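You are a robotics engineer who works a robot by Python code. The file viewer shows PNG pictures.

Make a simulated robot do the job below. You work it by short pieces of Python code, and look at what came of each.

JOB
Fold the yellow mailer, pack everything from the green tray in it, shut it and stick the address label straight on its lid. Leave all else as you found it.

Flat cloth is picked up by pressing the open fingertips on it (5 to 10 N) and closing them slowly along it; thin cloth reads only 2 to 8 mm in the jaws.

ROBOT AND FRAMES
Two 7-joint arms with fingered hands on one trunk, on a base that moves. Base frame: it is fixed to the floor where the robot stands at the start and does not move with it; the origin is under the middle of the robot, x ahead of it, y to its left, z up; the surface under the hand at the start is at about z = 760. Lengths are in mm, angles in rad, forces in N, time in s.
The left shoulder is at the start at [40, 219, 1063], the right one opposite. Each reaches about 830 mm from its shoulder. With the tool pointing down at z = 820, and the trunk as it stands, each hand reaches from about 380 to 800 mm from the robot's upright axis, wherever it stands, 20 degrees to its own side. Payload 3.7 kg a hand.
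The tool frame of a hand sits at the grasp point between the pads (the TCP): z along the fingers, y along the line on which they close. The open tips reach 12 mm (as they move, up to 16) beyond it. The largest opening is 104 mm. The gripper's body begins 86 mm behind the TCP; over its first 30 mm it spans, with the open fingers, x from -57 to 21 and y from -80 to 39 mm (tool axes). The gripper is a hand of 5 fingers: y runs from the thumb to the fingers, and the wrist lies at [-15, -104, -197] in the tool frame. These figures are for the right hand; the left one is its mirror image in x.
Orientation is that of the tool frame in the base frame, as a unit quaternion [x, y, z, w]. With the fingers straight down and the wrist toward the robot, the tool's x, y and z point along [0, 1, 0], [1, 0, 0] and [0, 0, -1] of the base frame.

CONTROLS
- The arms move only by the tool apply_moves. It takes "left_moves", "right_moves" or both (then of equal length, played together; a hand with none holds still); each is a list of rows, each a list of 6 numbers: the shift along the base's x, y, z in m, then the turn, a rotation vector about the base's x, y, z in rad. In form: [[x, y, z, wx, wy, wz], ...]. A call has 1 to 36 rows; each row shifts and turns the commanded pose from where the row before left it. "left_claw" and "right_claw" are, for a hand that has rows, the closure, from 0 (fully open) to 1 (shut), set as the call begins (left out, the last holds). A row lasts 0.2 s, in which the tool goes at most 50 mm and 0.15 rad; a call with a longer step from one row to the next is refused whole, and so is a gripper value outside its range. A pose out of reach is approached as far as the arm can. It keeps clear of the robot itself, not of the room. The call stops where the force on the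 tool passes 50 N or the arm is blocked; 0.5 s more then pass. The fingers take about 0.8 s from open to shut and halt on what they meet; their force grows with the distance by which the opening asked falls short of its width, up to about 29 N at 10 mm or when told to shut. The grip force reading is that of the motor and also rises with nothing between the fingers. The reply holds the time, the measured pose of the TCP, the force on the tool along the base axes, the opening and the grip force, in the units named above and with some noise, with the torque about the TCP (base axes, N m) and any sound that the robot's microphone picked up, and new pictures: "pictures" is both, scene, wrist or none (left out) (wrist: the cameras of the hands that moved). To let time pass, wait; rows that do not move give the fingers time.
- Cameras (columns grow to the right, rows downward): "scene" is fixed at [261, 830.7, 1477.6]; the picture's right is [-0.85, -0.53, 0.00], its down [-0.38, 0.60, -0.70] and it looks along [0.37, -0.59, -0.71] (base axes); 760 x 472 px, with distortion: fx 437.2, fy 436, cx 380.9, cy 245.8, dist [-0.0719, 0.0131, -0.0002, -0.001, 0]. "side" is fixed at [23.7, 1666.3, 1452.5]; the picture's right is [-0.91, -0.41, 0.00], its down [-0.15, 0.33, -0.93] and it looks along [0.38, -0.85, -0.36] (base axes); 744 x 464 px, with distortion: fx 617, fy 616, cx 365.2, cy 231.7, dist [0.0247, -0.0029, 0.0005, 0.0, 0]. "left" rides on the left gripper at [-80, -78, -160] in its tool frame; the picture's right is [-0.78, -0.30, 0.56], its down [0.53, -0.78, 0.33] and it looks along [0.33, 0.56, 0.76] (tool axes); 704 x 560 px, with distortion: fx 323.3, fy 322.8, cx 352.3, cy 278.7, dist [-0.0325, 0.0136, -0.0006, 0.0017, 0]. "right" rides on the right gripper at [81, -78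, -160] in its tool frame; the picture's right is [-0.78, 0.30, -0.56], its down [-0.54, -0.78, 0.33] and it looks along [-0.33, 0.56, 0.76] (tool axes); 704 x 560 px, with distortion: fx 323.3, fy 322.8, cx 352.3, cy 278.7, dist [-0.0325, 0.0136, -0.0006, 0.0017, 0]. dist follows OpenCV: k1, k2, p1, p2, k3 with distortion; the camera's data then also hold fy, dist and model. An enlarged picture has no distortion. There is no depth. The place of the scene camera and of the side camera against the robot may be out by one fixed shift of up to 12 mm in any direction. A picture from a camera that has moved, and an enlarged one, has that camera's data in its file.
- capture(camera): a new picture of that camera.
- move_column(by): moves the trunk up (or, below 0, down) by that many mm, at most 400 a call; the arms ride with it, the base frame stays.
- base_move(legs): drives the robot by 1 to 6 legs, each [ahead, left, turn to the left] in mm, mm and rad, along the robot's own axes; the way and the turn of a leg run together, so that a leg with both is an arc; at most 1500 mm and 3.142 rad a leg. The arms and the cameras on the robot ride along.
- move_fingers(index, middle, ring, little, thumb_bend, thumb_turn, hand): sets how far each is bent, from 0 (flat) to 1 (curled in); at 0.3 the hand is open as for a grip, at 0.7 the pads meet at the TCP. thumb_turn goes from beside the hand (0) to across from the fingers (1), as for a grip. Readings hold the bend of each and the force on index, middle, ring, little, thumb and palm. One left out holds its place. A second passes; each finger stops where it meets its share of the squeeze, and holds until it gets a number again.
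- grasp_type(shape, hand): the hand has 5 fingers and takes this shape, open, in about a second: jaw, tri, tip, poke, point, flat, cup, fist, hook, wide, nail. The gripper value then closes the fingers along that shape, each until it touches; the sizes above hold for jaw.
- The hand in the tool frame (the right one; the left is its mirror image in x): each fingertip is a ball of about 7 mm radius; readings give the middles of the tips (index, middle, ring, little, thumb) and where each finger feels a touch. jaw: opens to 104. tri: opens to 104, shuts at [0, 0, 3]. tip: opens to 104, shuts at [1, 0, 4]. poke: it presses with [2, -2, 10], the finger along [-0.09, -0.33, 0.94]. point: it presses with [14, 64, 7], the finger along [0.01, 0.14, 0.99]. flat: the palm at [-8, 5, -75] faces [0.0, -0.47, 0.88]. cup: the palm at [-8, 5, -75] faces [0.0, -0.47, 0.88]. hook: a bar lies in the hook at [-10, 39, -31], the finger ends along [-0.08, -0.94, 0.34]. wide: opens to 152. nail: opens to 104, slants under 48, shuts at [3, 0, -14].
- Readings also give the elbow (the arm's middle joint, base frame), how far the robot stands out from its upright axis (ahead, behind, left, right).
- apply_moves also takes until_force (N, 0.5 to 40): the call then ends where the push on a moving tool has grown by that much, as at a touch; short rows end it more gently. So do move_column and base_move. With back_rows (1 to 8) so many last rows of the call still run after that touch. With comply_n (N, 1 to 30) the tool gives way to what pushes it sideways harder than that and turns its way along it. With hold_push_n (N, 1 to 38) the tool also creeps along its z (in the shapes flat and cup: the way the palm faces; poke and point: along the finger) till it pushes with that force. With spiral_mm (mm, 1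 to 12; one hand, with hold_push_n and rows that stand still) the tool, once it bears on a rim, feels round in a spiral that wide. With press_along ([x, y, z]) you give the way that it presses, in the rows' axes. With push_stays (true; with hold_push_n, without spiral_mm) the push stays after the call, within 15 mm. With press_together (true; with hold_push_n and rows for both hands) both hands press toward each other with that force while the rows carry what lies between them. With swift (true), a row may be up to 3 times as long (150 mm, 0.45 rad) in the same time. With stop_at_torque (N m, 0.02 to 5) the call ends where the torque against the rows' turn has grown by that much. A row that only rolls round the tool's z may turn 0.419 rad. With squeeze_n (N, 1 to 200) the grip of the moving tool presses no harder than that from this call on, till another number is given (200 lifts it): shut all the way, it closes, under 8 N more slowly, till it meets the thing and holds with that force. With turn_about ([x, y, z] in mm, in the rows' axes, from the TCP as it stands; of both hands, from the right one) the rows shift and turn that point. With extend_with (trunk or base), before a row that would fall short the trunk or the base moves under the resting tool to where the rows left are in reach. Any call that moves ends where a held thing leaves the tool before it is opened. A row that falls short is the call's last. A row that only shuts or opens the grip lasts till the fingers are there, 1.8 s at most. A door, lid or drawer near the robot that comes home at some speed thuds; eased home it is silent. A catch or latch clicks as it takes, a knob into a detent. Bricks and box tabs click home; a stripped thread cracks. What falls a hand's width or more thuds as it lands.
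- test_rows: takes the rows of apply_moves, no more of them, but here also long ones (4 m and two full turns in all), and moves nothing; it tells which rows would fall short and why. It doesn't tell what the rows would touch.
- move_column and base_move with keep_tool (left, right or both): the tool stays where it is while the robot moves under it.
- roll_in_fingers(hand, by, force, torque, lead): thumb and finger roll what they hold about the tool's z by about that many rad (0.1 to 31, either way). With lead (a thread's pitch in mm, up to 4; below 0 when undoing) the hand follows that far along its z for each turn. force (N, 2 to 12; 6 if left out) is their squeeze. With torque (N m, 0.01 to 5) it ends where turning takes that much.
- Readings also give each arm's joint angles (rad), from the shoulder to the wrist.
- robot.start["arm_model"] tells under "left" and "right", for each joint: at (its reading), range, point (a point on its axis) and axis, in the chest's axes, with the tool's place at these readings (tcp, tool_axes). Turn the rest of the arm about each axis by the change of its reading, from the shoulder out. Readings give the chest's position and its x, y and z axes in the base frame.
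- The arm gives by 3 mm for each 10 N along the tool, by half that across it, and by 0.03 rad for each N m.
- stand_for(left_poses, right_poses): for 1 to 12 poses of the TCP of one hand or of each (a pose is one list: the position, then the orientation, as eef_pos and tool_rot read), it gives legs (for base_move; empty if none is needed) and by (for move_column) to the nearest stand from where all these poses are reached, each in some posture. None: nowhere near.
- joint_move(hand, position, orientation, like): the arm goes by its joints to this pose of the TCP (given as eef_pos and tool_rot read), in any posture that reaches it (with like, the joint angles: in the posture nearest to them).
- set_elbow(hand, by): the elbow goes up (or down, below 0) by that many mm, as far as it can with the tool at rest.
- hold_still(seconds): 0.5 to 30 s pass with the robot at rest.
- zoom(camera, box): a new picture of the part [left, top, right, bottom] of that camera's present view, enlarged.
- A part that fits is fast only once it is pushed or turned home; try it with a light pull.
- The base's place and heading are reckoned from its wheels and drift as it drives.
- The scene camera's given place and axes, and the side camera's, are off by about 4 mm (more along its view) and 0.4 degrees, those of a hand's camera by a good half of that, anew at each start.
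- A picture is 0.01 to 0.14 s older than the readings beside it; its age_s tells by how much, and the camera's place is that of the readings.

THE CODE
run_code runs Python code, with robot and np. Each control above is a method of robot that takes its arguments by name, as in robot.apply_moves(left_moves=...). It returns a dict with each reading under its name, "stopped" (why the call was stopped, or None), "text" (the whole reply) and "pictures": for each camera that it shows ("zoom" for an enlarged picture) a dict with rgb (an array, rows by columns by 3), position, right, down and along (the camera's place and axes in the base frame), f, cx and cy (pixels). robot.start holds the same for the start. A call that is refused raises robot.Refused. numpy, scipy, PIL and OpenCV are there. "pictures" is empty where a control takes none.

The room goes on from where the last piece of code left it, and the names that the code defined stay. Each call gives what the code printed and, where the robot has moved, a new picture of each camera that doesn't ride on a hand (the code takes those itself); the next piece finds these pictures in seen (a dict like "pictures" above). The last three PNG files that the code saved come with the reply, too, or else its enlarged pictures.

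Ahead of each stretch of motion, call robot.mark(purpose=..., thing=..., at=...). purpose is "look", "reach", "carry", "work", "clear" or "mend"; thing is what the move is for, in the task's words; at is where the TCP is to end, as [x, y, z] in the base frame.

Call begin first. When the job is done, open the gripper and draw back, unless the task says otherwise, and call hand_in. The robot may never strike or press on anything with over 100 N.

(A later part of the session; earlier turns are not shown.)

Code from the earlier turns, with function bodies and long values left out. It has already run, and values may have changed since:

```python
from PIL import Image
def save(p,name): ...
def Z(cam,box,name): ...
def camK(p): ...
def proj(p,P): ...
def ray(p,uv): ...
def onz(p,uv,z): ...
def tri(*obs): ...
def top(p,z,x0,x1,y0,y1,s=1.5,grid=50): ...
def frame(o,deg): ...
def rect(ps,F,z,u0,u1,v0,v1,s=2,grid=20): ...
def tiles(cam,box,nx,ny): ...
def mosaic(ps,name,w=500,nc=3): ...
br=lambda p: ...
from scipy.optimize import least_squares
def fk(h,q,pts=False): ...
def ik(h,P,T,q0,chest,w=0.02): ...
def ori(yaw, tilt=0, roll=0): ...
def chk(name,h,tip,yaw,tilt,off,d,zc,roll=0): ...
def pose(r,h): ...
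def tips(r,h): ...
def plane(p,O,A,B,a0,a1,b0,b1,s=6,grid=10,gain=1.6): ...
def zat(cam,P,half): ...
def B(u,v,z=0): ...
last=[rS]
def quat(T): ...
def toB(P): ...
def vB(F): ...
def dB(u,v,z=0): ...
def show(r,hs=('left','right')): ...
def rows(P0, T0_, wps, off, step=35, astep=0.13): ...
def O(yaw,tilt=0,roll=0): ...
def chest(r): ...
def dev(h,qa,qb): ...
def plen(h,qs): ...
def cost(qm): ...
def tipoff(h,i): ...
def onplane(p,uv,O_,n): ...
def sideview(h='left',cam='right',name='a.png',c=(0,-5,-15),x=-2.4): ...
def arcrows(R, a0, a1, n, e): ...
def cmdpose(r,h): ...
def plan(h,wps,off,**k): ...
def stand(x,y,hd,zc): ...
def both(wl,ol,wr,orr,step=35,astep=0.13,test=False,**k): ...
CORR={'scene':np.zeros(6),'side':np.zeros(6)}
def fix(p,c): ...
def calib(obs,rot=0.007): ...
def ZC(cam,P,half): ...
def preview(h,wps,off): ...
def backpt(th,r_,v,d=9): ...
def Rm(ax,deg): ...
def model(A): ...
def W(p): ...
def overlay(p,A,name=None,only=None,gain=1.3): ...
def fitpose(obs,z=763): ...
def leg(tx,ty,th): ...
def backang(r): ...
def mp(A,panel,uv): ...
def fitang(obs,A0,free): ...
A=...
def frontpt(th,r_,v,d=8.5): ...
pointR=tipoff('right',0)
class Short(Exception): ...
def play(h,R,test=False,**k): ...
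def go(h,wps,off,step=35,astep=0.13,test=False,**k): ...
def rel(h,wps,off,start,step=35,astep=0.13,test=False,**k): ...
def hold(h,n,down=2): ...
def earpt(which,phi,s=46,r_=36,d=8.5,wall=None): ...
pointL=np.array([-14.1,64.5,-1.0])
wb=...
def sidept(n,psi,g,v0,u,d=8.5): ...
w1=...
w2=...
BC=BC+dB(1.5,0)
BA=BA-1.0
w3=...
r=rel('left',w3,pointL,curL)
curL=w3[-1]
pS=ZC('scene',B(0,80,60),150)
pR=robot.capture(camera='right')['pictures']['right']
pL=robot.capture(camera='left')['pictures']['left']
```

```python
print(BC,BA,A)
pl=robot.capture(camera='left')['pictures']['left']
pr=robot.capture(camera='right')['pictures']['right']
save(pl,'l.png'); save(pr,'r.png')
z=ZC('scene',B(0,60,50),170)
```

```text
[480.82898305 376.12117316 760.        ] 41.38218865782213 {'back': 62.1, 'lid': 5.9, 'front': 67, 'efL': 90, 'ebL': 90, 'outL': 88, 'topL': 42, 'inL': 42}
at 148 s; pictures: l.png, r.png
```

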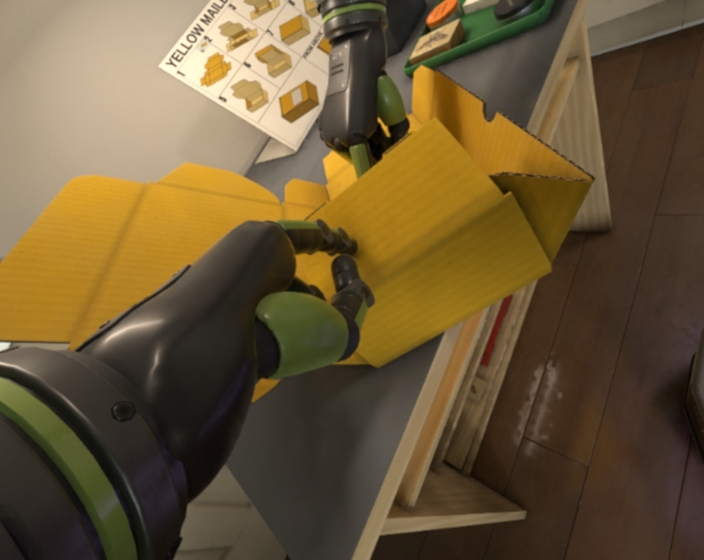

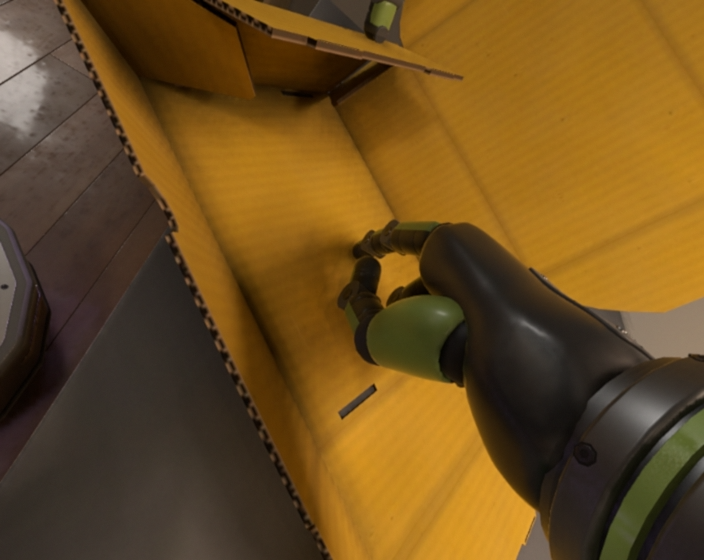

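```python
pl=fix(pl,CORR['left']) if 'left' in CORR else pl
print(CORR)
z1=ZC('scene',B(0,60,50),170); save(z1,'z1.png')
z2=ZC('side',B(0,60,50),170); save(z2,'z2.png')
z3=robot.zoom(camera='right',box=[60,0,480,200])['pictures']['zoom']; save(z3,'z3.png')
show(last[0])
```

```text
{'scene': array([ 2.85334051e+00, -1.44952275e+01,  1.53679823e+00, -1.45486959e-03,
       -1.39357332e-03,  7.34332634e-03]), 'side': array([-1.04133289e+00, -2.00096468e+01,  4.26093324e-01,  1.45436126e-03,
        7.72254568e-04,  3.42743136e-03])}
t 147.7 stopped: None
  left tcpB [ 41.8 139.7  76.3] F(uvz) [0.2 1.1 2.1] ff [3.6, 0.0, 0.0, 0.0, 0.0, 0.1] q [ 0.65  0.55 -0.67  1.83  1.16 -1.2  -0.38] elb [ 89. 730. 912.]
     tipsB [[28.4, 75.1, 89.2], [52.9, 156.5, 131.1], [66.9, 161.5, 136.1], [79.2, 161.6, 139.8], [24.9, 114.7, 108.0]]
  right tcpB [-25.3 -75.9   5.1] F(uvz) [ 0.3 -0.8 12.6] ff [13.3, 0.0, 0.0, 0.0, 0.1, 0.1] q [ 0.78  0.81 -0.97  1.65  1.34 -0.95 -0.45] elb [325. -46. 966.]
     tipsB [[17.0, -27.4, 6.6], [-26.1, -88.5, 61.9], [-20.2, -102.9, 66.8], [-13.9, -113.6, 71.1], [-13.0, -44.3, 33.4]]
  # left joints allow a turn about the tool's z of: [2.793, -1.92]
at 148 s; pictures: z1.png, z2.png, z3.png
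```

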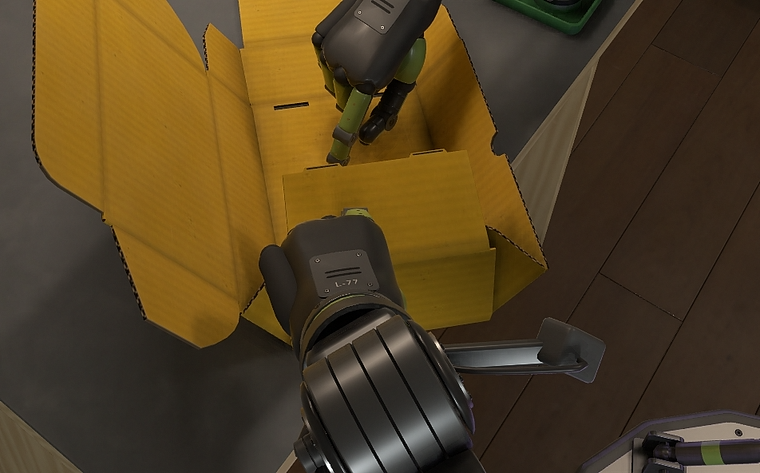

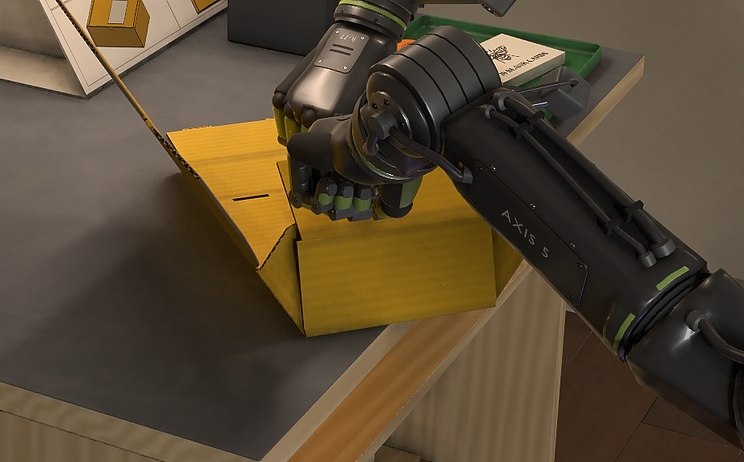

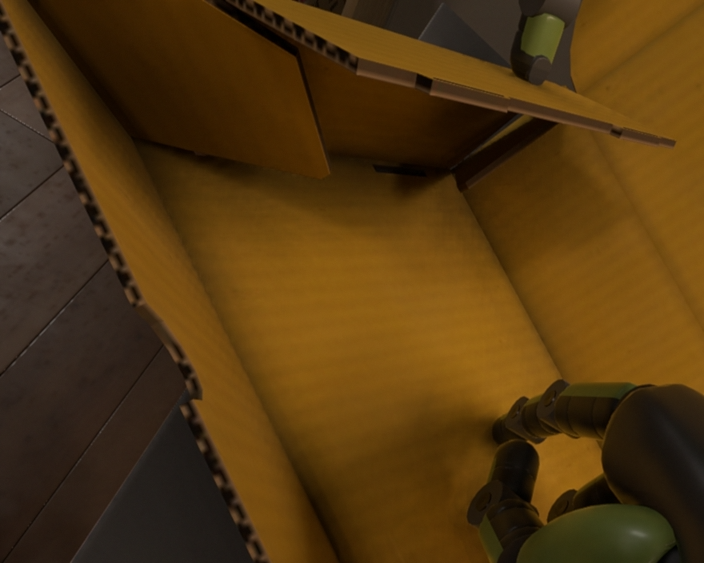

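```python
def br(p,name,g=0.55):
    im=(255*(np.asarray(p['rgb'])/255.)**g).astype(np.uint8); Image.fromarray(im).save(name)
z4=robot.zoom(camera='right',box=[220,0,440,150])['pictures']['zoom']; br(z4,'z4.png')
print(toB(np.array(z4['position'])))
z5=ZC('side',B(70,110,45),70); br(z5,'z5.png')
z6=ZC('scene',B(70,110,45),70); br(z6,'z6.png')
```

```text
[-141.53945151  -60.31115797  161.8       ]
at 148 s; pictures: z4.png, z5.png, z6.png
```

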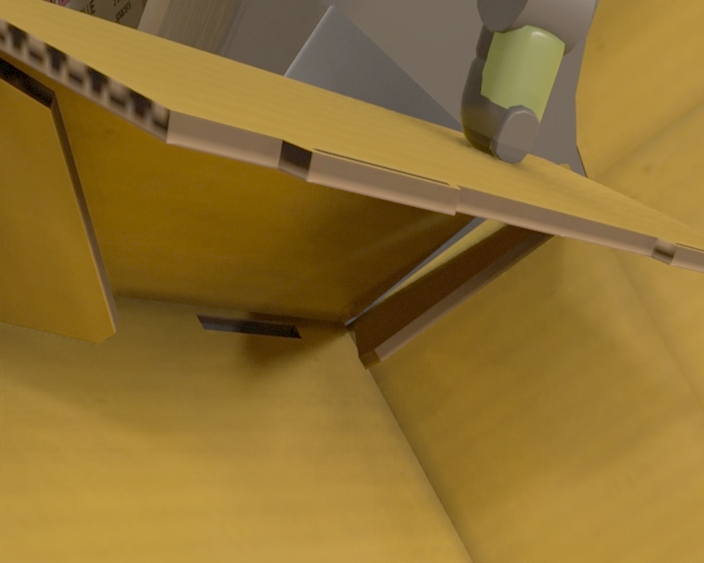

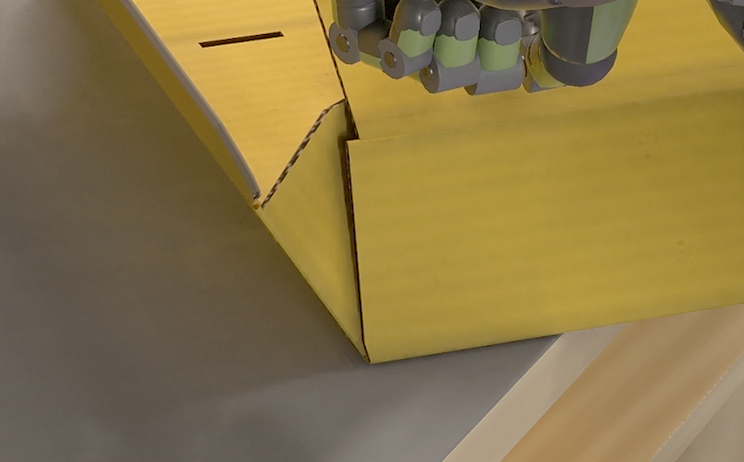

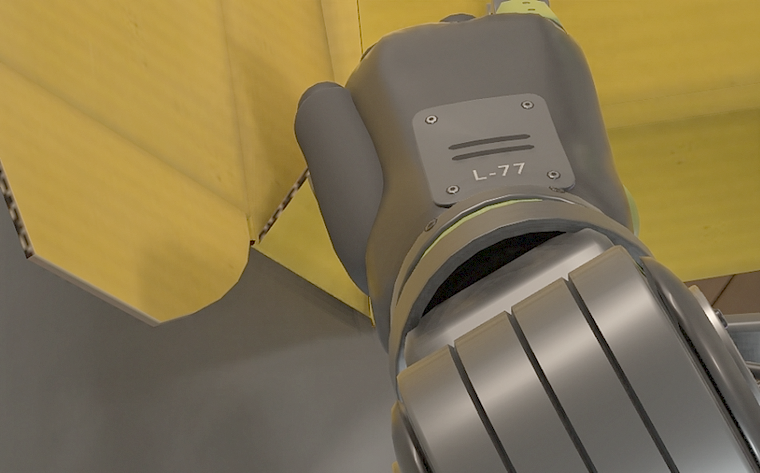

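```python
obs=[(z1,'inL',(68,254),(283,175)),(z1,'inL',(-68,254),(467,151)),(z1,'front',(-140.5,111.5),(546,268)),(z1,'outL',(-75,182),(497,248)),
     (z5,'outL',(75,182),(348,142)),(z5,'back',(141.5,111.5),(260,205)),(z6,'back',(141.5,111.5),(252,243)),(z2,'outL',(75,182),(297,241)),
     (z4,'inL',(-68,254),(168,125)),(z3,'inL',(68,254),(674,143)),(z3,'efL',(-78,179),(328,176)),(z4,'ebL',(78,179),(368,362)),(z5,'ebL',(124,180),(340,102))]
A1=fitang(obs,dict(A,outL=100,ebL=118,back=48,front=62),['front','back','outL','topL','inL','efL','ebL'])
print(proj(z5,B(73.5,115,1.5)),proj(z1,B(-73.5,115,1.5)),proj(z2,B(-73.5,115,1.5)))
overlay(z1,A1,'o1.png');overlay(z2,A1,'o2.png');overlay(z3,A1,'o3.png')
```

```text
{'back': 54.8, 'lid': 5.9, 'front': 61.6, 'efL': 126.2, 'ebL': 132.3, 'outL': 110.8, 'topL': 30.1, 'inL': 9.9} res [  2.  -4.   2.  -3.  -1.   0.  -1.  -1.   0.   2.  -8.   7.  -5.   2.
  -0.   2.  -3.  -1.   2.   3.  -1.  -0.  12.   9.  23. -24.]
[375.26099428 361.04418226] [492.08076366 320.44666133] [498.58084398 306.94899234]
at 148 s; pictures: o1.png, o2.png, o3.png
```

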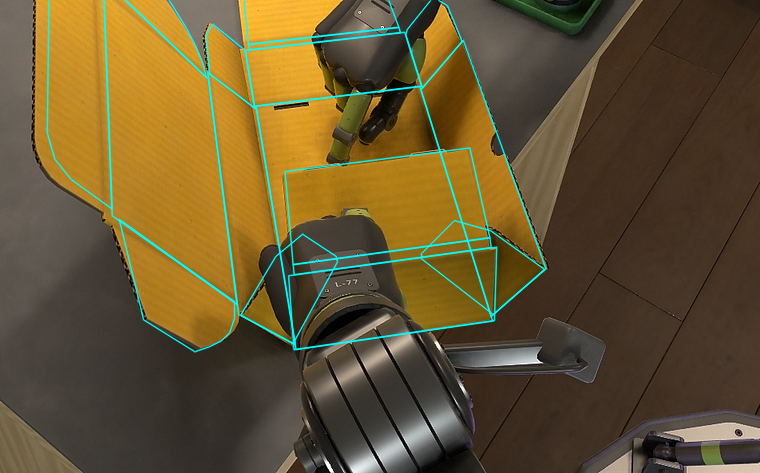

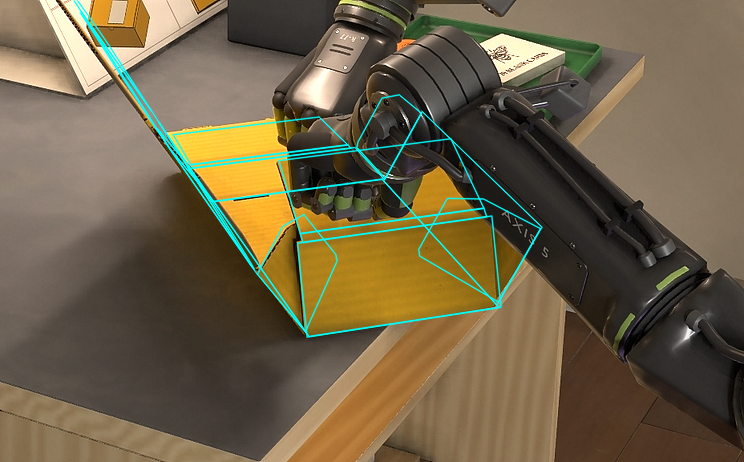

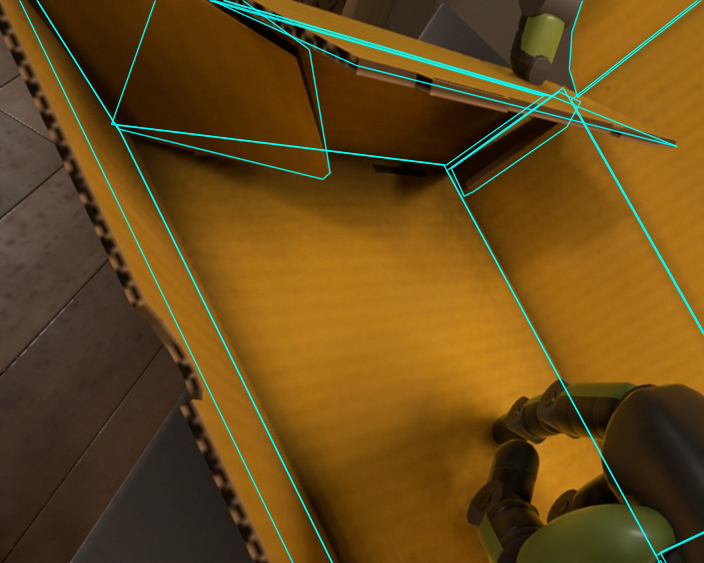

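```python
A.update(A1)
print([k for k in last[0].keys()])
robot.mark(purpose='work',thing='left side wall of the yellow mailer',at=[float(x) for x in B(39,159,75)])
r=rel('left',[(B(25,95,87.5),O(-90,10),4),(B(25,95,87.5),O(-90,10),3)],pointL,curL); curL=(B(25,95,87.5),O(-90,10))
show(r)
z1=ZC('scene',B(0,60,50),170); save(z1,'z1.png')
z2=ZC('side',B(0,100,50),120); br(z2,'z2.png',0.7)
z3=robot.zoom(camera='right',box=[60,0,480,200])['pictures']['zoom']; br(z3,'z3.png')
```

```text
['stopped', 'text', 'time', 'left_eef_pos', 'left_tool_rot', 'left_ft_force', 'left_torque', 'left_grip_width', 'left_gripper_force', 'left_shape', 'left_bend', 'left_finger forces', 'left_fingertips', 'left_touch', 'left_joint angles', 'left_elbow', 'right_eef_pos', 'right_tool_rot', 'right_ft_force', 'right_still pressing with', 'right_torque', 'right_grip_width', 'right_gripper_force', 'right_shape', 'right_bend', 'right_finger forces', 'right_fingertips', 'right_touch', 'right_joint angles', 'right_elbow', "left joints allow a turn about the tool's z of", 'trunk travel left (down, up)', 'robot x, y, heading', 'stands out', 'chest position', 'chest axes', 'pictures']
t 149.6 stopped: None
  left tcpB [ 40.7 157.6  78.7] F(uvz) [0.1 2.2 1.9] ff [3.0, 0.1, 0.0, 0.1, 0.0, 0.0] q [ 0.62  0.6  -0.64  1.87  1.2  -1.2  -0.39] elb [ 73. 739. 915.]
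     tipsB [[27.8, 99.1, 88.7], [52.0, 174.2, 133.5], [66.1, 179.2, 138.5], [78.4, 179.3, 142.1], [23.9, 132.4, 110.4]]
  # left joints allow a turn about the tool's z of: [2.967, -1.745]
t 149.6 stopped: None
  left tcpB [ 40.7 157.6  78.7] F(uvz) [0.1 2.2 1.9] ff [3.0, 0.1, 0.0, 0.1, 0.0, 0.0] q [ 0.62  0.6  -0.64  1.87  1.2  -1.2  -0.39] elb [ 73. 739. 915.]
     tipsB [[27.8, 99.1, 88.7], [52.0, 174.2, 133.5], [66.1, 179.2, 138.5], [78.4, 179.3, 142.1], [23.9, 132.4, 110.4]]
  right tcpB [-25.2 -76.2   5.2] F(uvz) [ 0.2 -1.3 12.7] ff [13.3, 0.1, 0.0, 0.0, 0.0, 0.0] q [ 0.78  0.81 -0.97  1.65  1.34 -0.95 -0.45] elb [325. -46. 966.]
     tipsB [[17.1, -27.7, 6.7], [-26.0, -88.8, 62.0], [-20.0, -103.1, 66.9], [-13.7, -113.9, 71.2], [-12.8, -44.6, 33.5]]
  # left joints allow a turn about the tool's z of: [2.967, -1.745]
at 150 s; pictures: scene, side, z1.png, z2.png, z3.png
```

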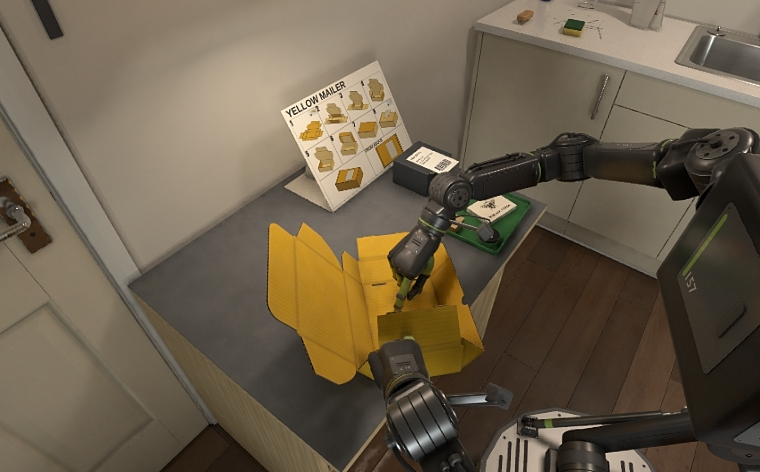

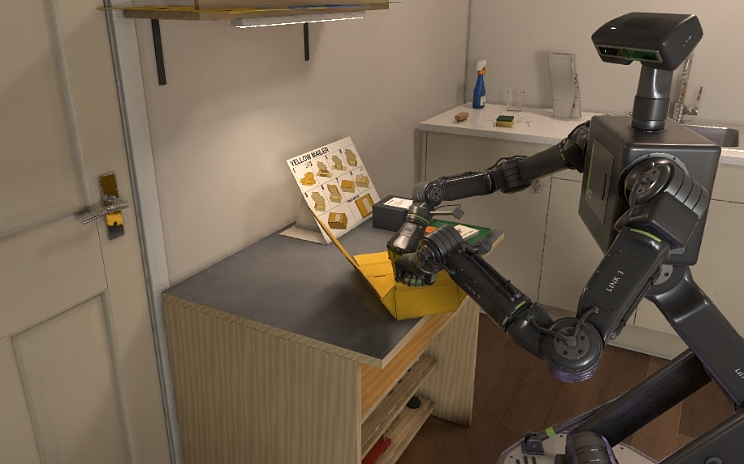

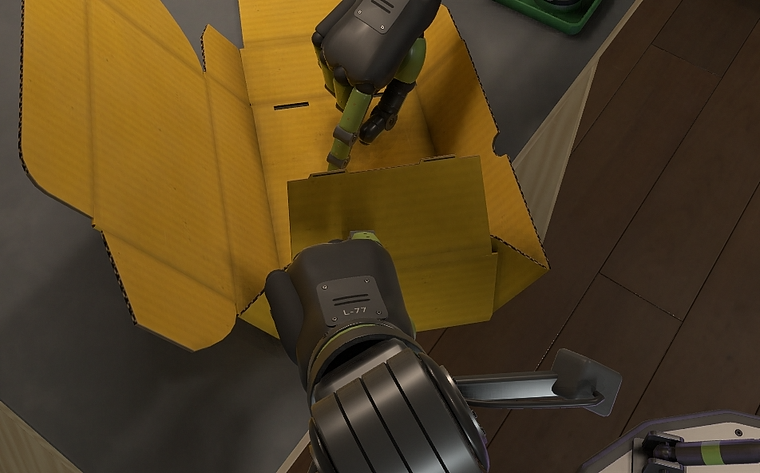

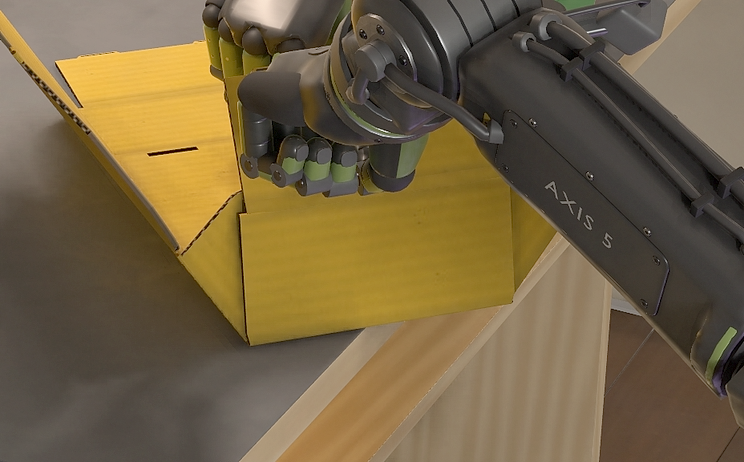

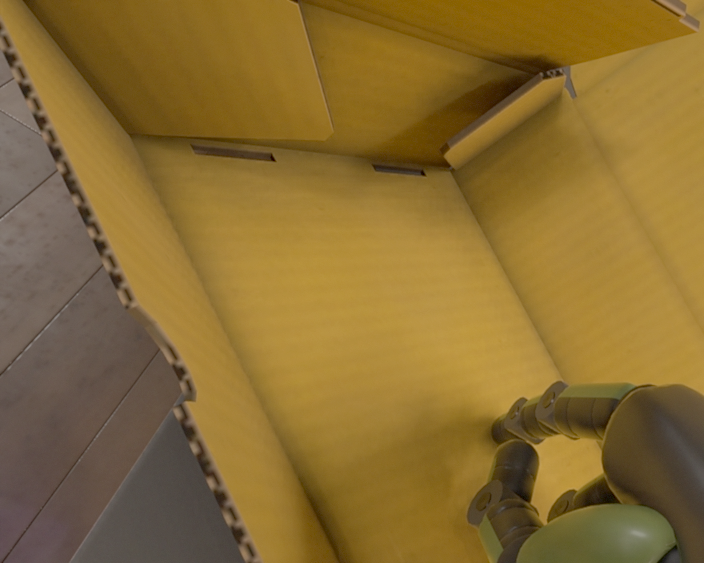

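```python
obs=[(z1,'inL',(68,254),(288,181)),(z1,'inL',(-68,254),(479,155)),(z1,'front',(-140.5,111.5),(548,268)),(z1,'outL',(-75,182),(498,253)),(z1,'back',(141.5,111.5),(238,315)),
     (z2,'outL',(75,182),(240,214)),(z2,'back',(141.5,111.5),(181,253)),(z2,'inL',(68,254),(226,77)),(z2,'ebL',(137,157),(240,191))]
A1=fitang(obs,dict(A,outL=100,ebL=112,topL=15,inL=15,efL=108),['front','back','outL','topL','inL','ebL'])
overlay(z1,A1,'o1.png');overlay(z2,A1,'o2.png');overlay(z3,A1,'o3.png')
M=model(A1); print(M['inL'][2].round(1)); print(last[0]['left_touch'],toB(np.array(last[0]['left_fingertips'][0])), last[0]['left_bend'],last[0]['right_bend'])
print(last[0]['text'])
```

```text
{'back': 55.6, 'lid': 5.9, 'front': 59.7, 'efL': 108, 'ebL': 112.6, 'outL': 105.9, 'topL': 8.5, 'inL': 15.5} res [ 1. -2.  3. -0. -0.  1.  1. -1.  1. -1.  0.  2. -1.  0.  0.  1. -0.  1.]
[[-71.   93.7  72.3]
 [-68.   52.  122.2]
 [ 68.   52.  122.2]
 [ 71.   93.7  72.3]]
[[-10.5, 66.2, 5.1], None, None, None, None] [-580.04683479   88.80971517 -759.5       ] [0.31, 1.0, 1.0, 1.0, 0.99, 0.87] [0.29, 1.0, 1.0, 1.0, 0.98, 0.87]
time: 149.6
left_eef_pos: [407.2, 521.3, 838.7]
left_tool_rot: [0.931, 0.353, 0.029, 0.083]
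left_ft_force: [-1.4, 1.7, 1.9]
left_mean force: [-1.02, 1.54, 2.07]
left_torque: [-0.12, -0.09, -0.05]
left_grip_width: 96.1
left_gripper_force: 0.1
left_shape: point
left_bend: [0.31, 1.0, 1.0, 1.0, 0.99, 0.87]
left_finger forces: [3.0, 0.1, 0.0, 0.1, 0.0, 0.0]
left_fingertips: [[-13.1, 59.3, 0.5], [11.1, -6.7, -56.9], [25.1, -10.7, -62.8], [37.4, -10.1, -66.4], [-17.0, 30.3, -26.7]]
left_touch: [[-10.5, 66.2, 5.1], -, -, -, -]
left_joint angles: [0.623, 0.599, -0.639, 1.868, 1.199, -1.201, -0.394]
left_elbow: [72.7, 738.7, 914.8]
right_eef_pos: [512.3, 302.3, 765.2]
right_tool_rot: [0.108, 0.994, 0.018, 0.002]
right_ft_force: [1.0, -0.9, 12.7]
right_mean force: [0.69, -1.57, 13.59]
right_still pressing with: 13
right_torque: [0.9, 0.01, -0.07]
right_grip_width: 0.0
right_gripper_force: 0.0
right_shape: point
right_bend: [0.29, 1.0, 1.0, 1.0, 0.98, 0.87]
right_finger forces: [13.3, 0.1, 0.0, 0.0, 0.0, 0.0]
right_fingertips: [[14.1, 62.8, 0.8], [-9.7, -6.0, -57.1], [-24.8, -9.5, -62.1], [-37.2, -10.6, -66.4], [18.2, 29.7, -27.2]]
right_touch: [[16.3, 67.1, 5.4], -, -, -, -]
right_joint angles: [0.78, 0.808, -0.972, 1.649, 1.335, -0.951, -0.454]
right_elbow: [324.8, -46.0, 966.3]
left joints allow a turn about the tool's z of: [2.967, -1.745]
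trunk travel left (down, up): [-361.0, 110.0]
robot x, y, heading: [-5.6, 307.9, 0.313]
stands out: [557.0, 369.0, 466.0, 515.0]
chest position: [-6.5, 305.4, 1122.5]
chest axes: [[0.9514, 0.308, 0.0], [-0.308, 0.9514, 0.0], [0.0, 0.0, 1.0]]
at 150 s; pictures: o1.png, o2.png, o3.png
```

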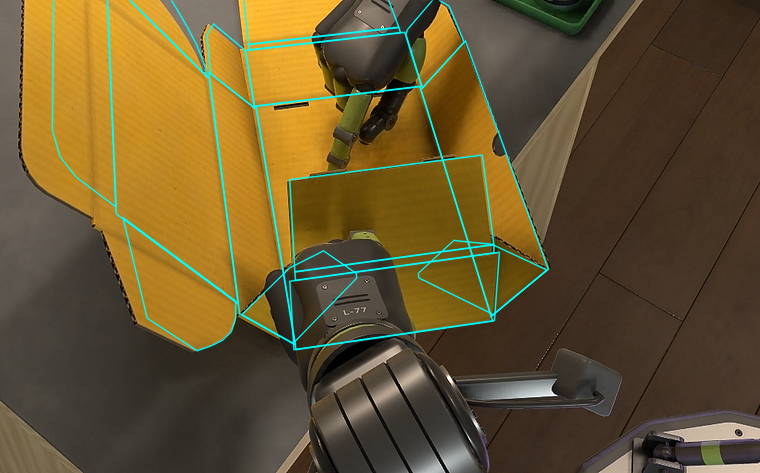

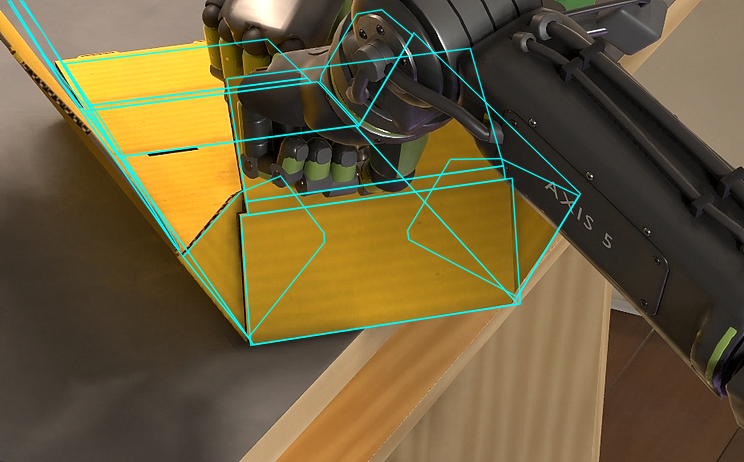

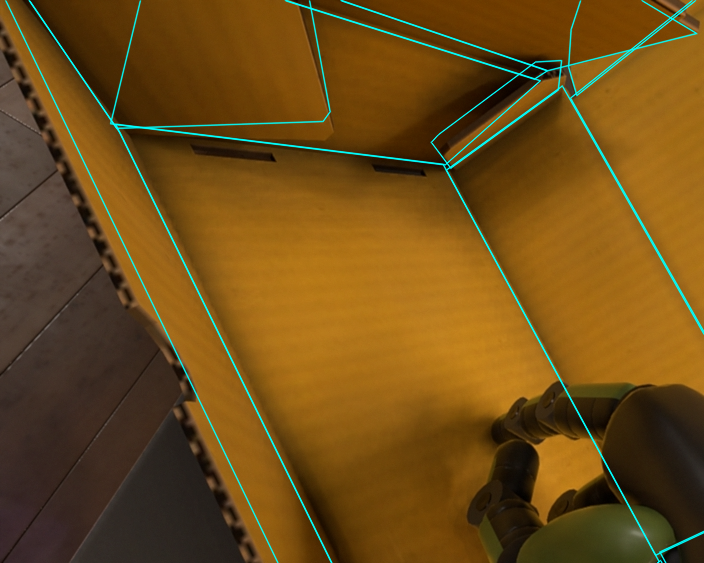

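```python
A.update(A1)
robot.mark(purpose='work',thing='left inner wall of the yellow mailer',at=[float(x) for x in B(60,125,80)])
r=rel('left',[(B(38,79,112),O(-90,10),3),(B(46,58,97),O(-90,10),3),(B(46,62,91),O(-90,10),2),(B(46,62,91),O(-90,10),3)],pointL,curL); curL=(B(46,62,91),O(-90,10))
print(vB(r['left_mean force']),r['left_touch'],r['left_fingertips'][0])
z1=ZC('scene',B(0,60,50),170); save(z1,'z1.png')
z2=ZC('side',B(0,100,50),120); br(z2,'z2.png',0.7)
z3=robot.zoom(camera='right',box=[60,0,480,200])['pictures']['zoom']; br(z3,'z3.png')
```

```text
t 152.3 stopped: None
  left tcpB [ 62.6 123.8  83. ] F(uvz) [ 0.2 -0.4  3.9] ff [3.8, 0.1, 0.0, 0.0, 0.0, 0.0] q [ 0.71  0.5  -0.67  1.73  1.19 -1.2  -0.43] elb [105. 723. 918.]
     tipsB [[48.4, 60.8, 95.3], [73.8, 140.8, 137.7], [87.8, 145.8, 142.7], [100.1, 145.9, 146.3], [45.7, 98.9, 114.8]]
  # left joints allow a turn about the tool's z of: [2.793, -1.92]
[-0.4235827   0.19994423  3.55      ] [[-10.3, 70.2, 5.2], None, None, None, None] [-14.2, 64.2, -0.6]
at 152 s; pictures: scene, side, z1.png, z2.png, z3.png
```

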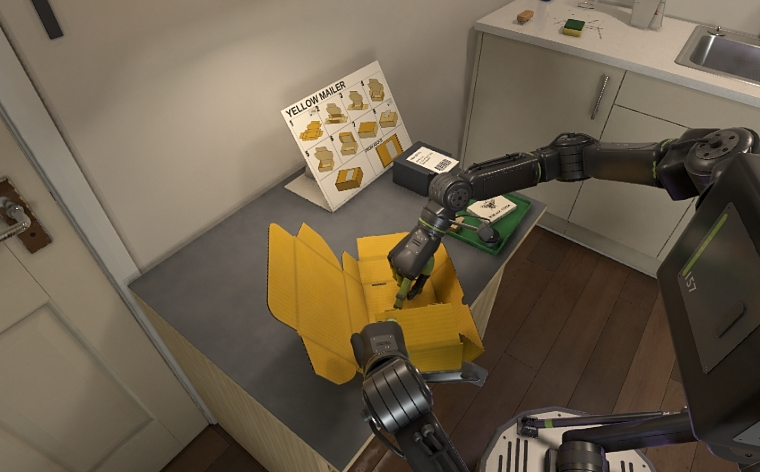

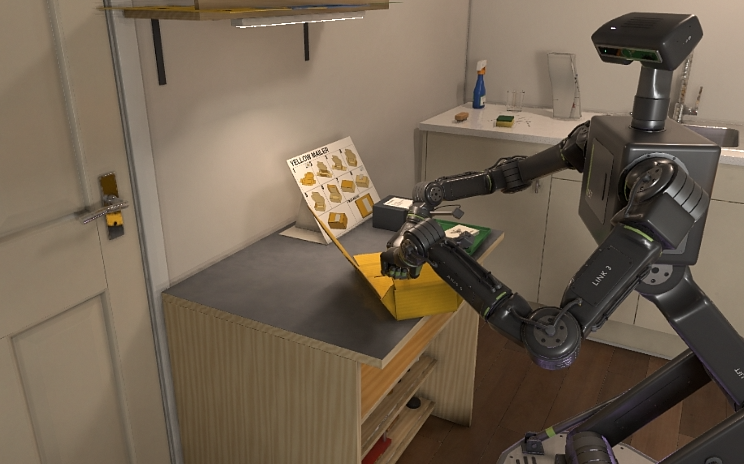

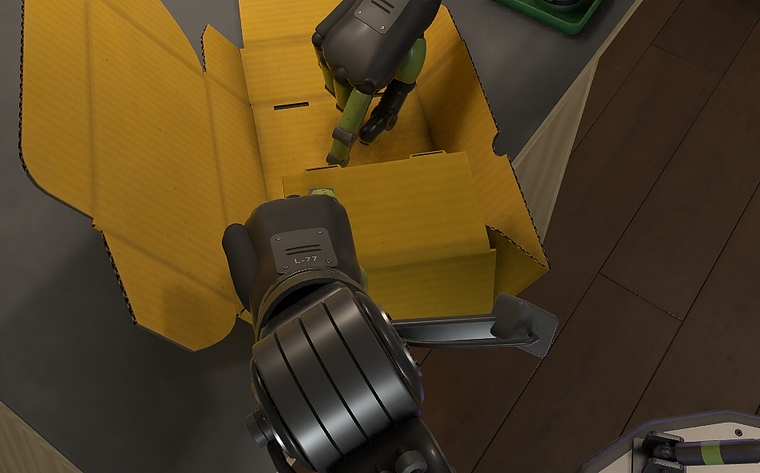

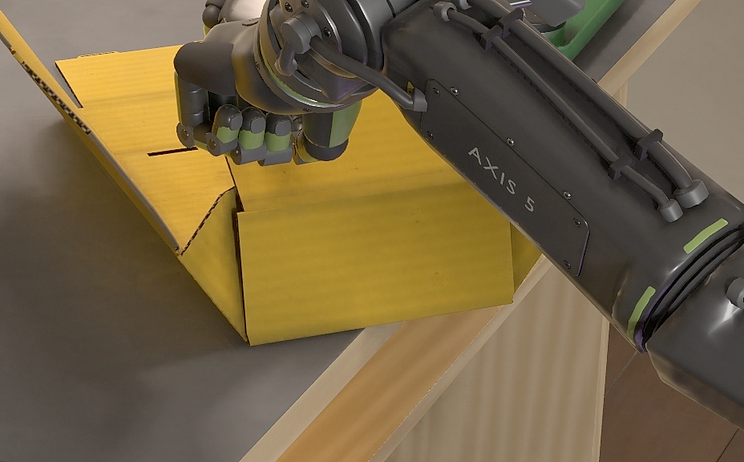

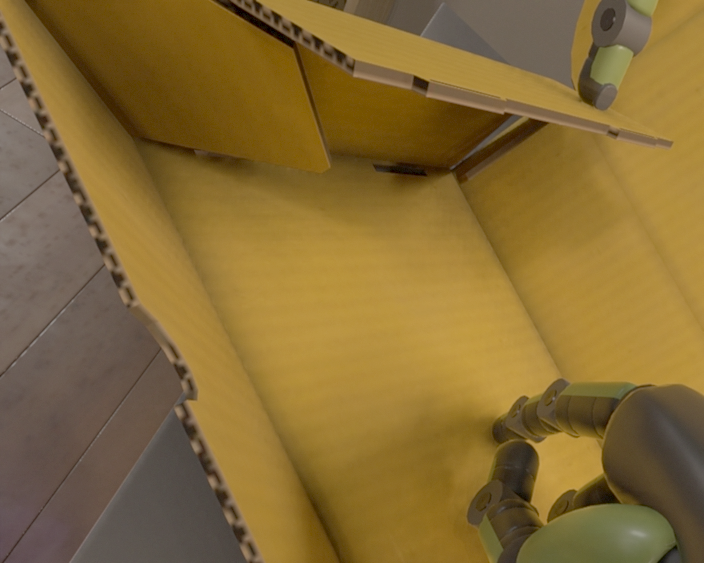

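```python
robot.mark(purpose='reach',thing='inner wall and front wall of the yellow mailer',at=[float(x) for x in B(-65,50,75)])
r=go('right',[(B(12,-25,75),O(30,3,-3)),(B(-8,5,140),O(12,12,-12)),(B(-14,40,150),O(2,18,-18))],pointR)
r=robot.move_fingers(hand='right',thumb_bend=0.3,thumb_turn=1.0); show(r)
print(r['right_fingertips'],r['right_bend'])
pr=robot.capture(camera='right')['pictures']['right']; br(pr,'r.png',0.7)
z1=ZC('scene',B(0,60,70),190); save(z1,'z1.png')
z2=ZC('side',B(0,60,90),160); br(z2,'z2.png',0.7)
```

```text
t 154.4 stopped: None
  right tcpB [-74.5  17.3 135.8] F(uvz) [ 0.5 -0.  -0.4] ff [0.1, 0.0, 0.0, 0.0, 0.0, 0.0] q [ 0.73  0.67 -1.04  2.47  0.17 -1.6   0.69] elb [325. -10. 937.]
     tipsB [[-17.2, 38.4, 149.5], [-97.3, 23.3, 189.0], [-101.7, 9.9, 197.1], [-103.7, -0.8, 204.5], [-55.1, 45.8, 163.4]]
  # right joints allow a turn about the tool's z of: [1.222, -4.538]
t 155.5 stopped: None
  left tcpB [ 63.1 123.9  82. ] F(uvz) [0.6 1.  3.3] ff [2.8, 0.1, 0.0, 0.0, 0.1, 0.0] q [ 0.71  0.5  -0.67  1.73  1.18 -1.21 -0.43] elb [105. 721. 919.]
     tipsB [[49.9, 62.6, 92.4], [74.5, 140.7, 136.7], [88.5, 145.7, 141.7], [100.8, 145.7, 145.3], [46.2, 98.9, 113.8]]
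  right tcpB [-74.4  18.  136.2] F(uvz) [ 0.3  0.1 -0.3] ff [0.1, 0.0, 0.1, 0.1, 0.0, 0.0] q [ 0.73  0.66 -1.04  2.47  0.17 -1.6   0.69] elb [326.  -9. 936.]
     tipsB [[-17.2, 39.3, 149.7], [-97.2, 24.0, 189.5], [-101.5, 10.6, 197.6], [-103.5, -0.2, 205.0], [-126.4, 10.8, 117.9]]
[[14.2, 60.9, -0.8], [-9.7, -6.0, -57.1], [-24.8, -9.5, -62.1], [-37.2, -10.6, -66.4], [0.5, -55.5, 2.8]] [0.29, 1.0, 1.0, 1.0, 0.33, 0.97]
at 156 s; pictures: scene, side, r.png, z1.png, z2.png
```

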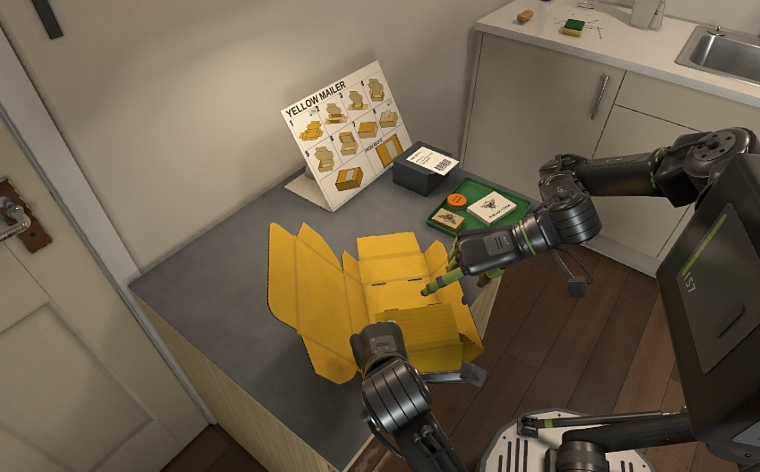

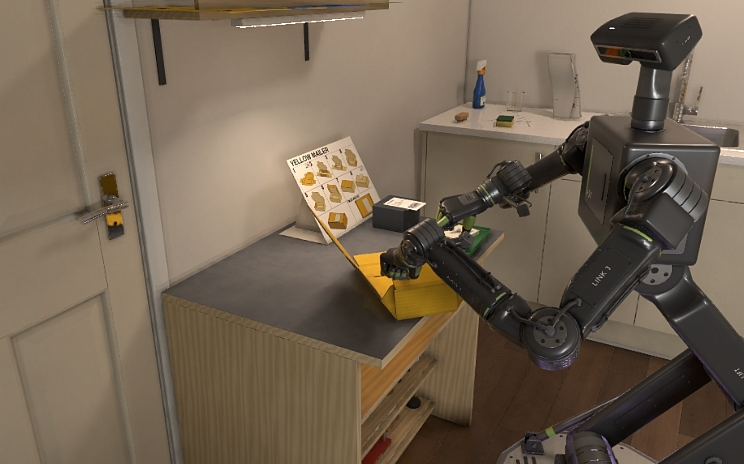

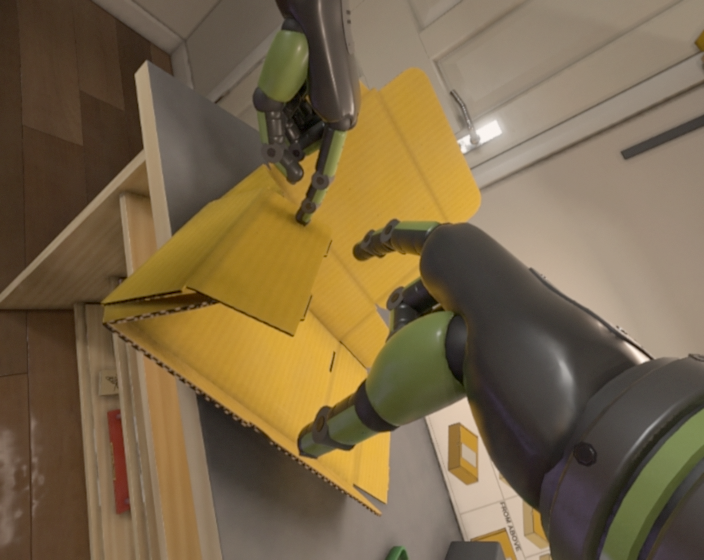

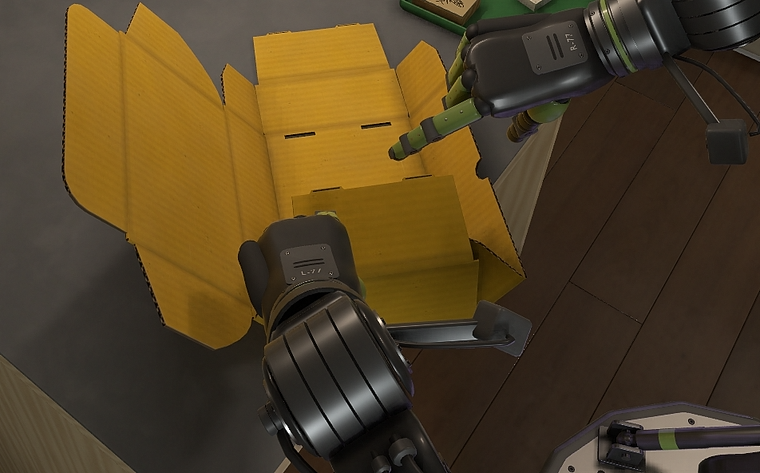

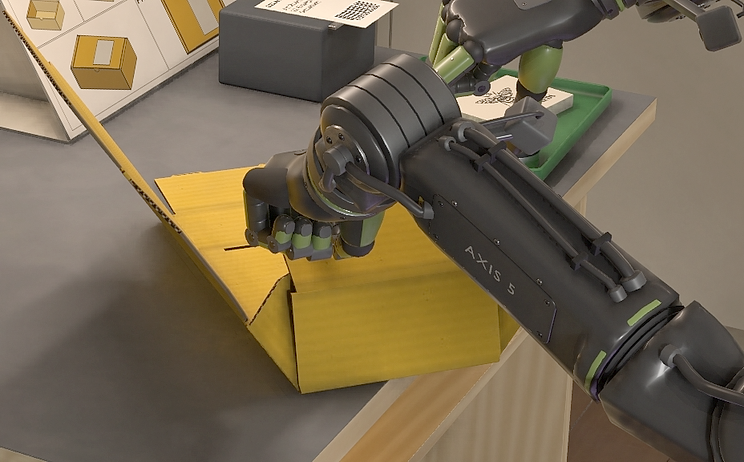

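```python
idxR=np.array([14.2,61.5,-0.8]); thR=np.array([0.3,-59,2.2])
def two(vi,zi,ut,vt,zt,roll):
    # returns (index tip position, orientation) so that the thumb is at (ut,vt,zt)
    def f(x):
        T=O(x[0],x[1],roll); d=vB(T@(idxR-thR)); return [d[1]-(vi-vt),d[2]-(zi-zt)]
    x=least_squares(f,[0,10]).x; T=O(x[0],x[1],roll); d=vB(T@(idxR-thR))
    print('yaw,tilt',x.round(1),'index u',round(ut+d[0],1))
    return B(ut+d[0],vi,zi),T
seq=[two(54,112,-126,32,66,-20),two(56,95,-119,34,50,-20),two(73,92,-83,42,52,-17),two(66,80,-83,38,50,-10),two(66,58,-83,38,42,0),two(78,37,-83,45,32,8),two(99,25,-83,60,25,12)]
go('right',seq,idxR,test=True)
print([ (j['range']) for j in robot.start['arm_model']['right']['joints']] if 'joints' in robot.start['arm_model']['right'] else robot.start['arm_model']['right'])
preview('right',seq,idxR)
```

```text
yaw,tilt [-5.  25.2] index u -15.9
yaw,tilt [-4.8 24.6] index u -8.5
yaw,tilt [ 2.2 21. ] index u 27.3
yaw,tilt [ 4.3 14.4] index u 31.2
yaw,tilt [6.8 6.2] index u 34.0
yaw,tilt [9.5 0. ] index u 33.7
yaw,tilt [12.  -2.8] index u 31.9
12 every row is in reach
right fingertips at the last pose, as now bent (base frame): [[439.0, 471.0, 782.0], [429.0, 396.0, 836.0], [440.0, 386.0, 838.0], [450.0, 377.0, 840.0], [379.0, 366.0, 783.0]]
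{'at': [1.60483, 0.59062, -1.05592, 1.74777, -2.0464, 1.77884, -2.167], 'range': [[-1.15192, 2.96706], [-0.40143, 2.56563], [-2.56563, 2.56563], [0.03491, 2.51327], [-2.86234, 2.86234], [-2.00713, 2.00713], [-3.00197, 3.00197]], 'point': [[38.4, -151.5, 0.5], [38.4, -220.0, 0.5], [117.4, -273.0, 3.2], [311.0, -382.2, 19.9], [358.4, -314.8, 68.8], [420.8, -153.7, 167.7], [454.0, -153.6, 123.9]], 'axis': [[0.0, -1.0, -0.0008], [0.0355, 0.0008, -0.9994], [0.8301, -0.5569, 0.029], [-0.305, -0.4097, 0.8597], [0.3135, 0.8092, 0.4968], [-0.6598, 0.5619, -0.4989], [0.6035, 0.0006, -0.7974]], 'slides': [False, False, False, False, False, False, False], 'tcp': [525.6, -138.5, -29.3], 'tool_axes': [[0.0, 1.0, 0.0008], [1.0, 0.0, 0.0021], [0.0021, 0.0008, -1.0]]}
  pv [[-16.0, 54.0, 112.0], [-102.0, 47.0, 141.0], [-108.0, 34.0, 149.0], [-112.0, 24.0, 157.0], [-123.0, 32.0, 67.0]]
  pv [[-9.0, 56.0, 95.0], [-94.0, 49.0, 125.0], [-101.0, 36.0, 133.0], [-104.0, 26.0, 140.0], [-116.0, 34.0, 51.0]]
  pv [[27.0, 73.0, 92.0], [-55.0, 55.0, 126.0], [-60.0, 42.0, 134.0], [-62.0, 31.0, 141.0], [-80.0, 43.0, 53.0]]
  pv [[31.0, 66.0, 80.0], [-47.0, 43.0, 121.0], [-50.0, 29.0, 128.0], [-52.0, 17.0, 134.0], [-79.0, 39.0, 50.0]]
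  pv [[33.0, 66.0, 58.0], [-36.0, 34.0, 107.0], [-38.0, 18.0, 111.0], [-38.0, 6.0, 115.0], [-80.0, 39.0, 42.0]]
  pv [[33.0, 78.0, 37.0], [-28.0, 36.0, 89.0], [-29.0, 20.0, 92.0], [-28.0, 7.0, 95.0], [-80.0, 46.0, 31.0]]
  pv [[31.0, 99.0, 25.0], [-24.0, 51.0, 78.0], [-24.0, 34.0, 80.0], [-22.0, 21.0, 82.0], [-80.0, 61.0, 24.0]]
at 156 s; pictures: scene, side
```

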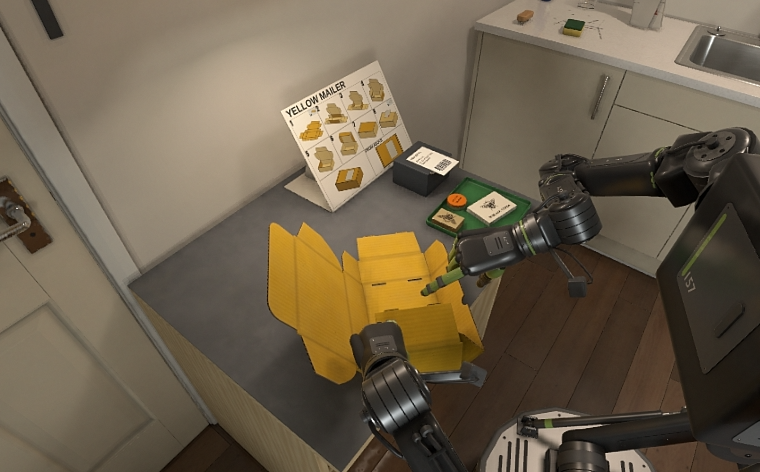

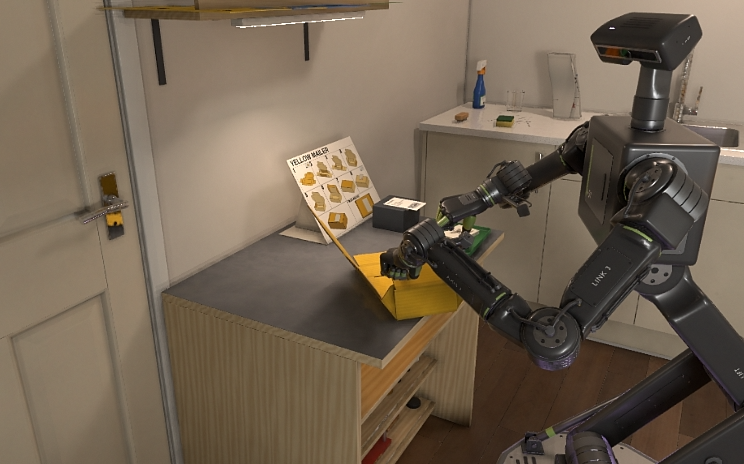

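```python
w=[two(52,114,-127,31,68,-20),two(53,98,-121,32,52,-20)+(2,),two(57,94,-119,34,50,-20)+(2,)]
w.append(w[-1][:2]+(3,))
r=go('right',w,idxR); curR=w[-1][:2]
show(r); print(vB(r['right_mean force']),vB(r['left_mean force']),r['right_touch'],r['right_fingertips'])
pr=robot.capture(camera='right')['pictures']['right']; br(pr,'r.png',0.7)
z1=ZC('scene',B(0,60,70),190); save(z1,'z1.png')
pl=robot.capture(camera='left')['pictures']['left']; br(pl,'l.png',0.7)
```

```text
yaw,tilt [-5.5 25.2] index u -16.7
yaw,tilt [-5.5 25.2] index u -10.7
yaw,tilt [-4.1 24.1] index u -8.3
t 157.6 stopped: None
  right tcpB [-65.   40.2  72.7] F(uvz) [-1.  -0.1  1.5] ff [1.8, 0.0, 0.1, 0.1, 0.1, 0.1] q [ 0.56  0.6  -1.24  2.34 -0.29 -1.49  0.81] elb [292.  -2. 899.]
     tipsB [[-7.0, 58.2, 93.6], [-93.4, 50.1, 122.5], [-99.6, 37.4, 130.6], [-103.2, 27.2, 138.1], [-117.7, 35.3, 48.4]]
  # right joints allow a turn about the tool's z of: [1.571, -5.061]
t 157.6 stopped: None
  left tcpB [ 63.2 124.6  81.2] F(uvz) [-1.1 -0.4  0.8] ff [1.5, 0.2, 0.0, 0.1, 0.0, 0.0] q [ 0.71  0.5  -0.68  1.72  1.18 -1.21 -0.43] elb [107. 722. 918.]
     tipsB [[49.0, 62.9, 92.3], [74.8, 141.1, 136.0], [88.8, 146.0, 141.0], [101.2, 146.0, 144.5], [46.5, 99.4, 112.9]]
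  right tcpB [-65.   40.2  72.7] F(uvz) [-1.  -0.1  1.5] ff [1.8, 0.0, 0.1, 0.1, 0.1, 0.1] q [ 0.56  0.6  -1.24  2.34 -0.29 -1.49  0.81] elb [292.  -2. 899.]
     tipsB [[-7.0, 58.2, 93.6], [-93.4, 50.1, 122.5], [-99.6, 37.4, 130.6], [-103.2, 27.2, 138.1], [-117.7, 35.3, 48.4]]
  # right joints allow a turn about the tool's z of: [1.571, -5.061]
[-0.76304582 -0.03407455  1.64      ] [ 0.09806941 -0.20635501  1.65      ] [[13.0, 61.0, 5.3], None, None, None, None] [[13.7, 62.7, -1.4], [-9.7, -6.0, -57.1], [-24.8, -9.5, -62.1], [-37.2, -10.6, -66.4], [0.1, -58.2, 1.9]]
at 158 s; pictures: scene, side, r.png, z1.png, l.png
```

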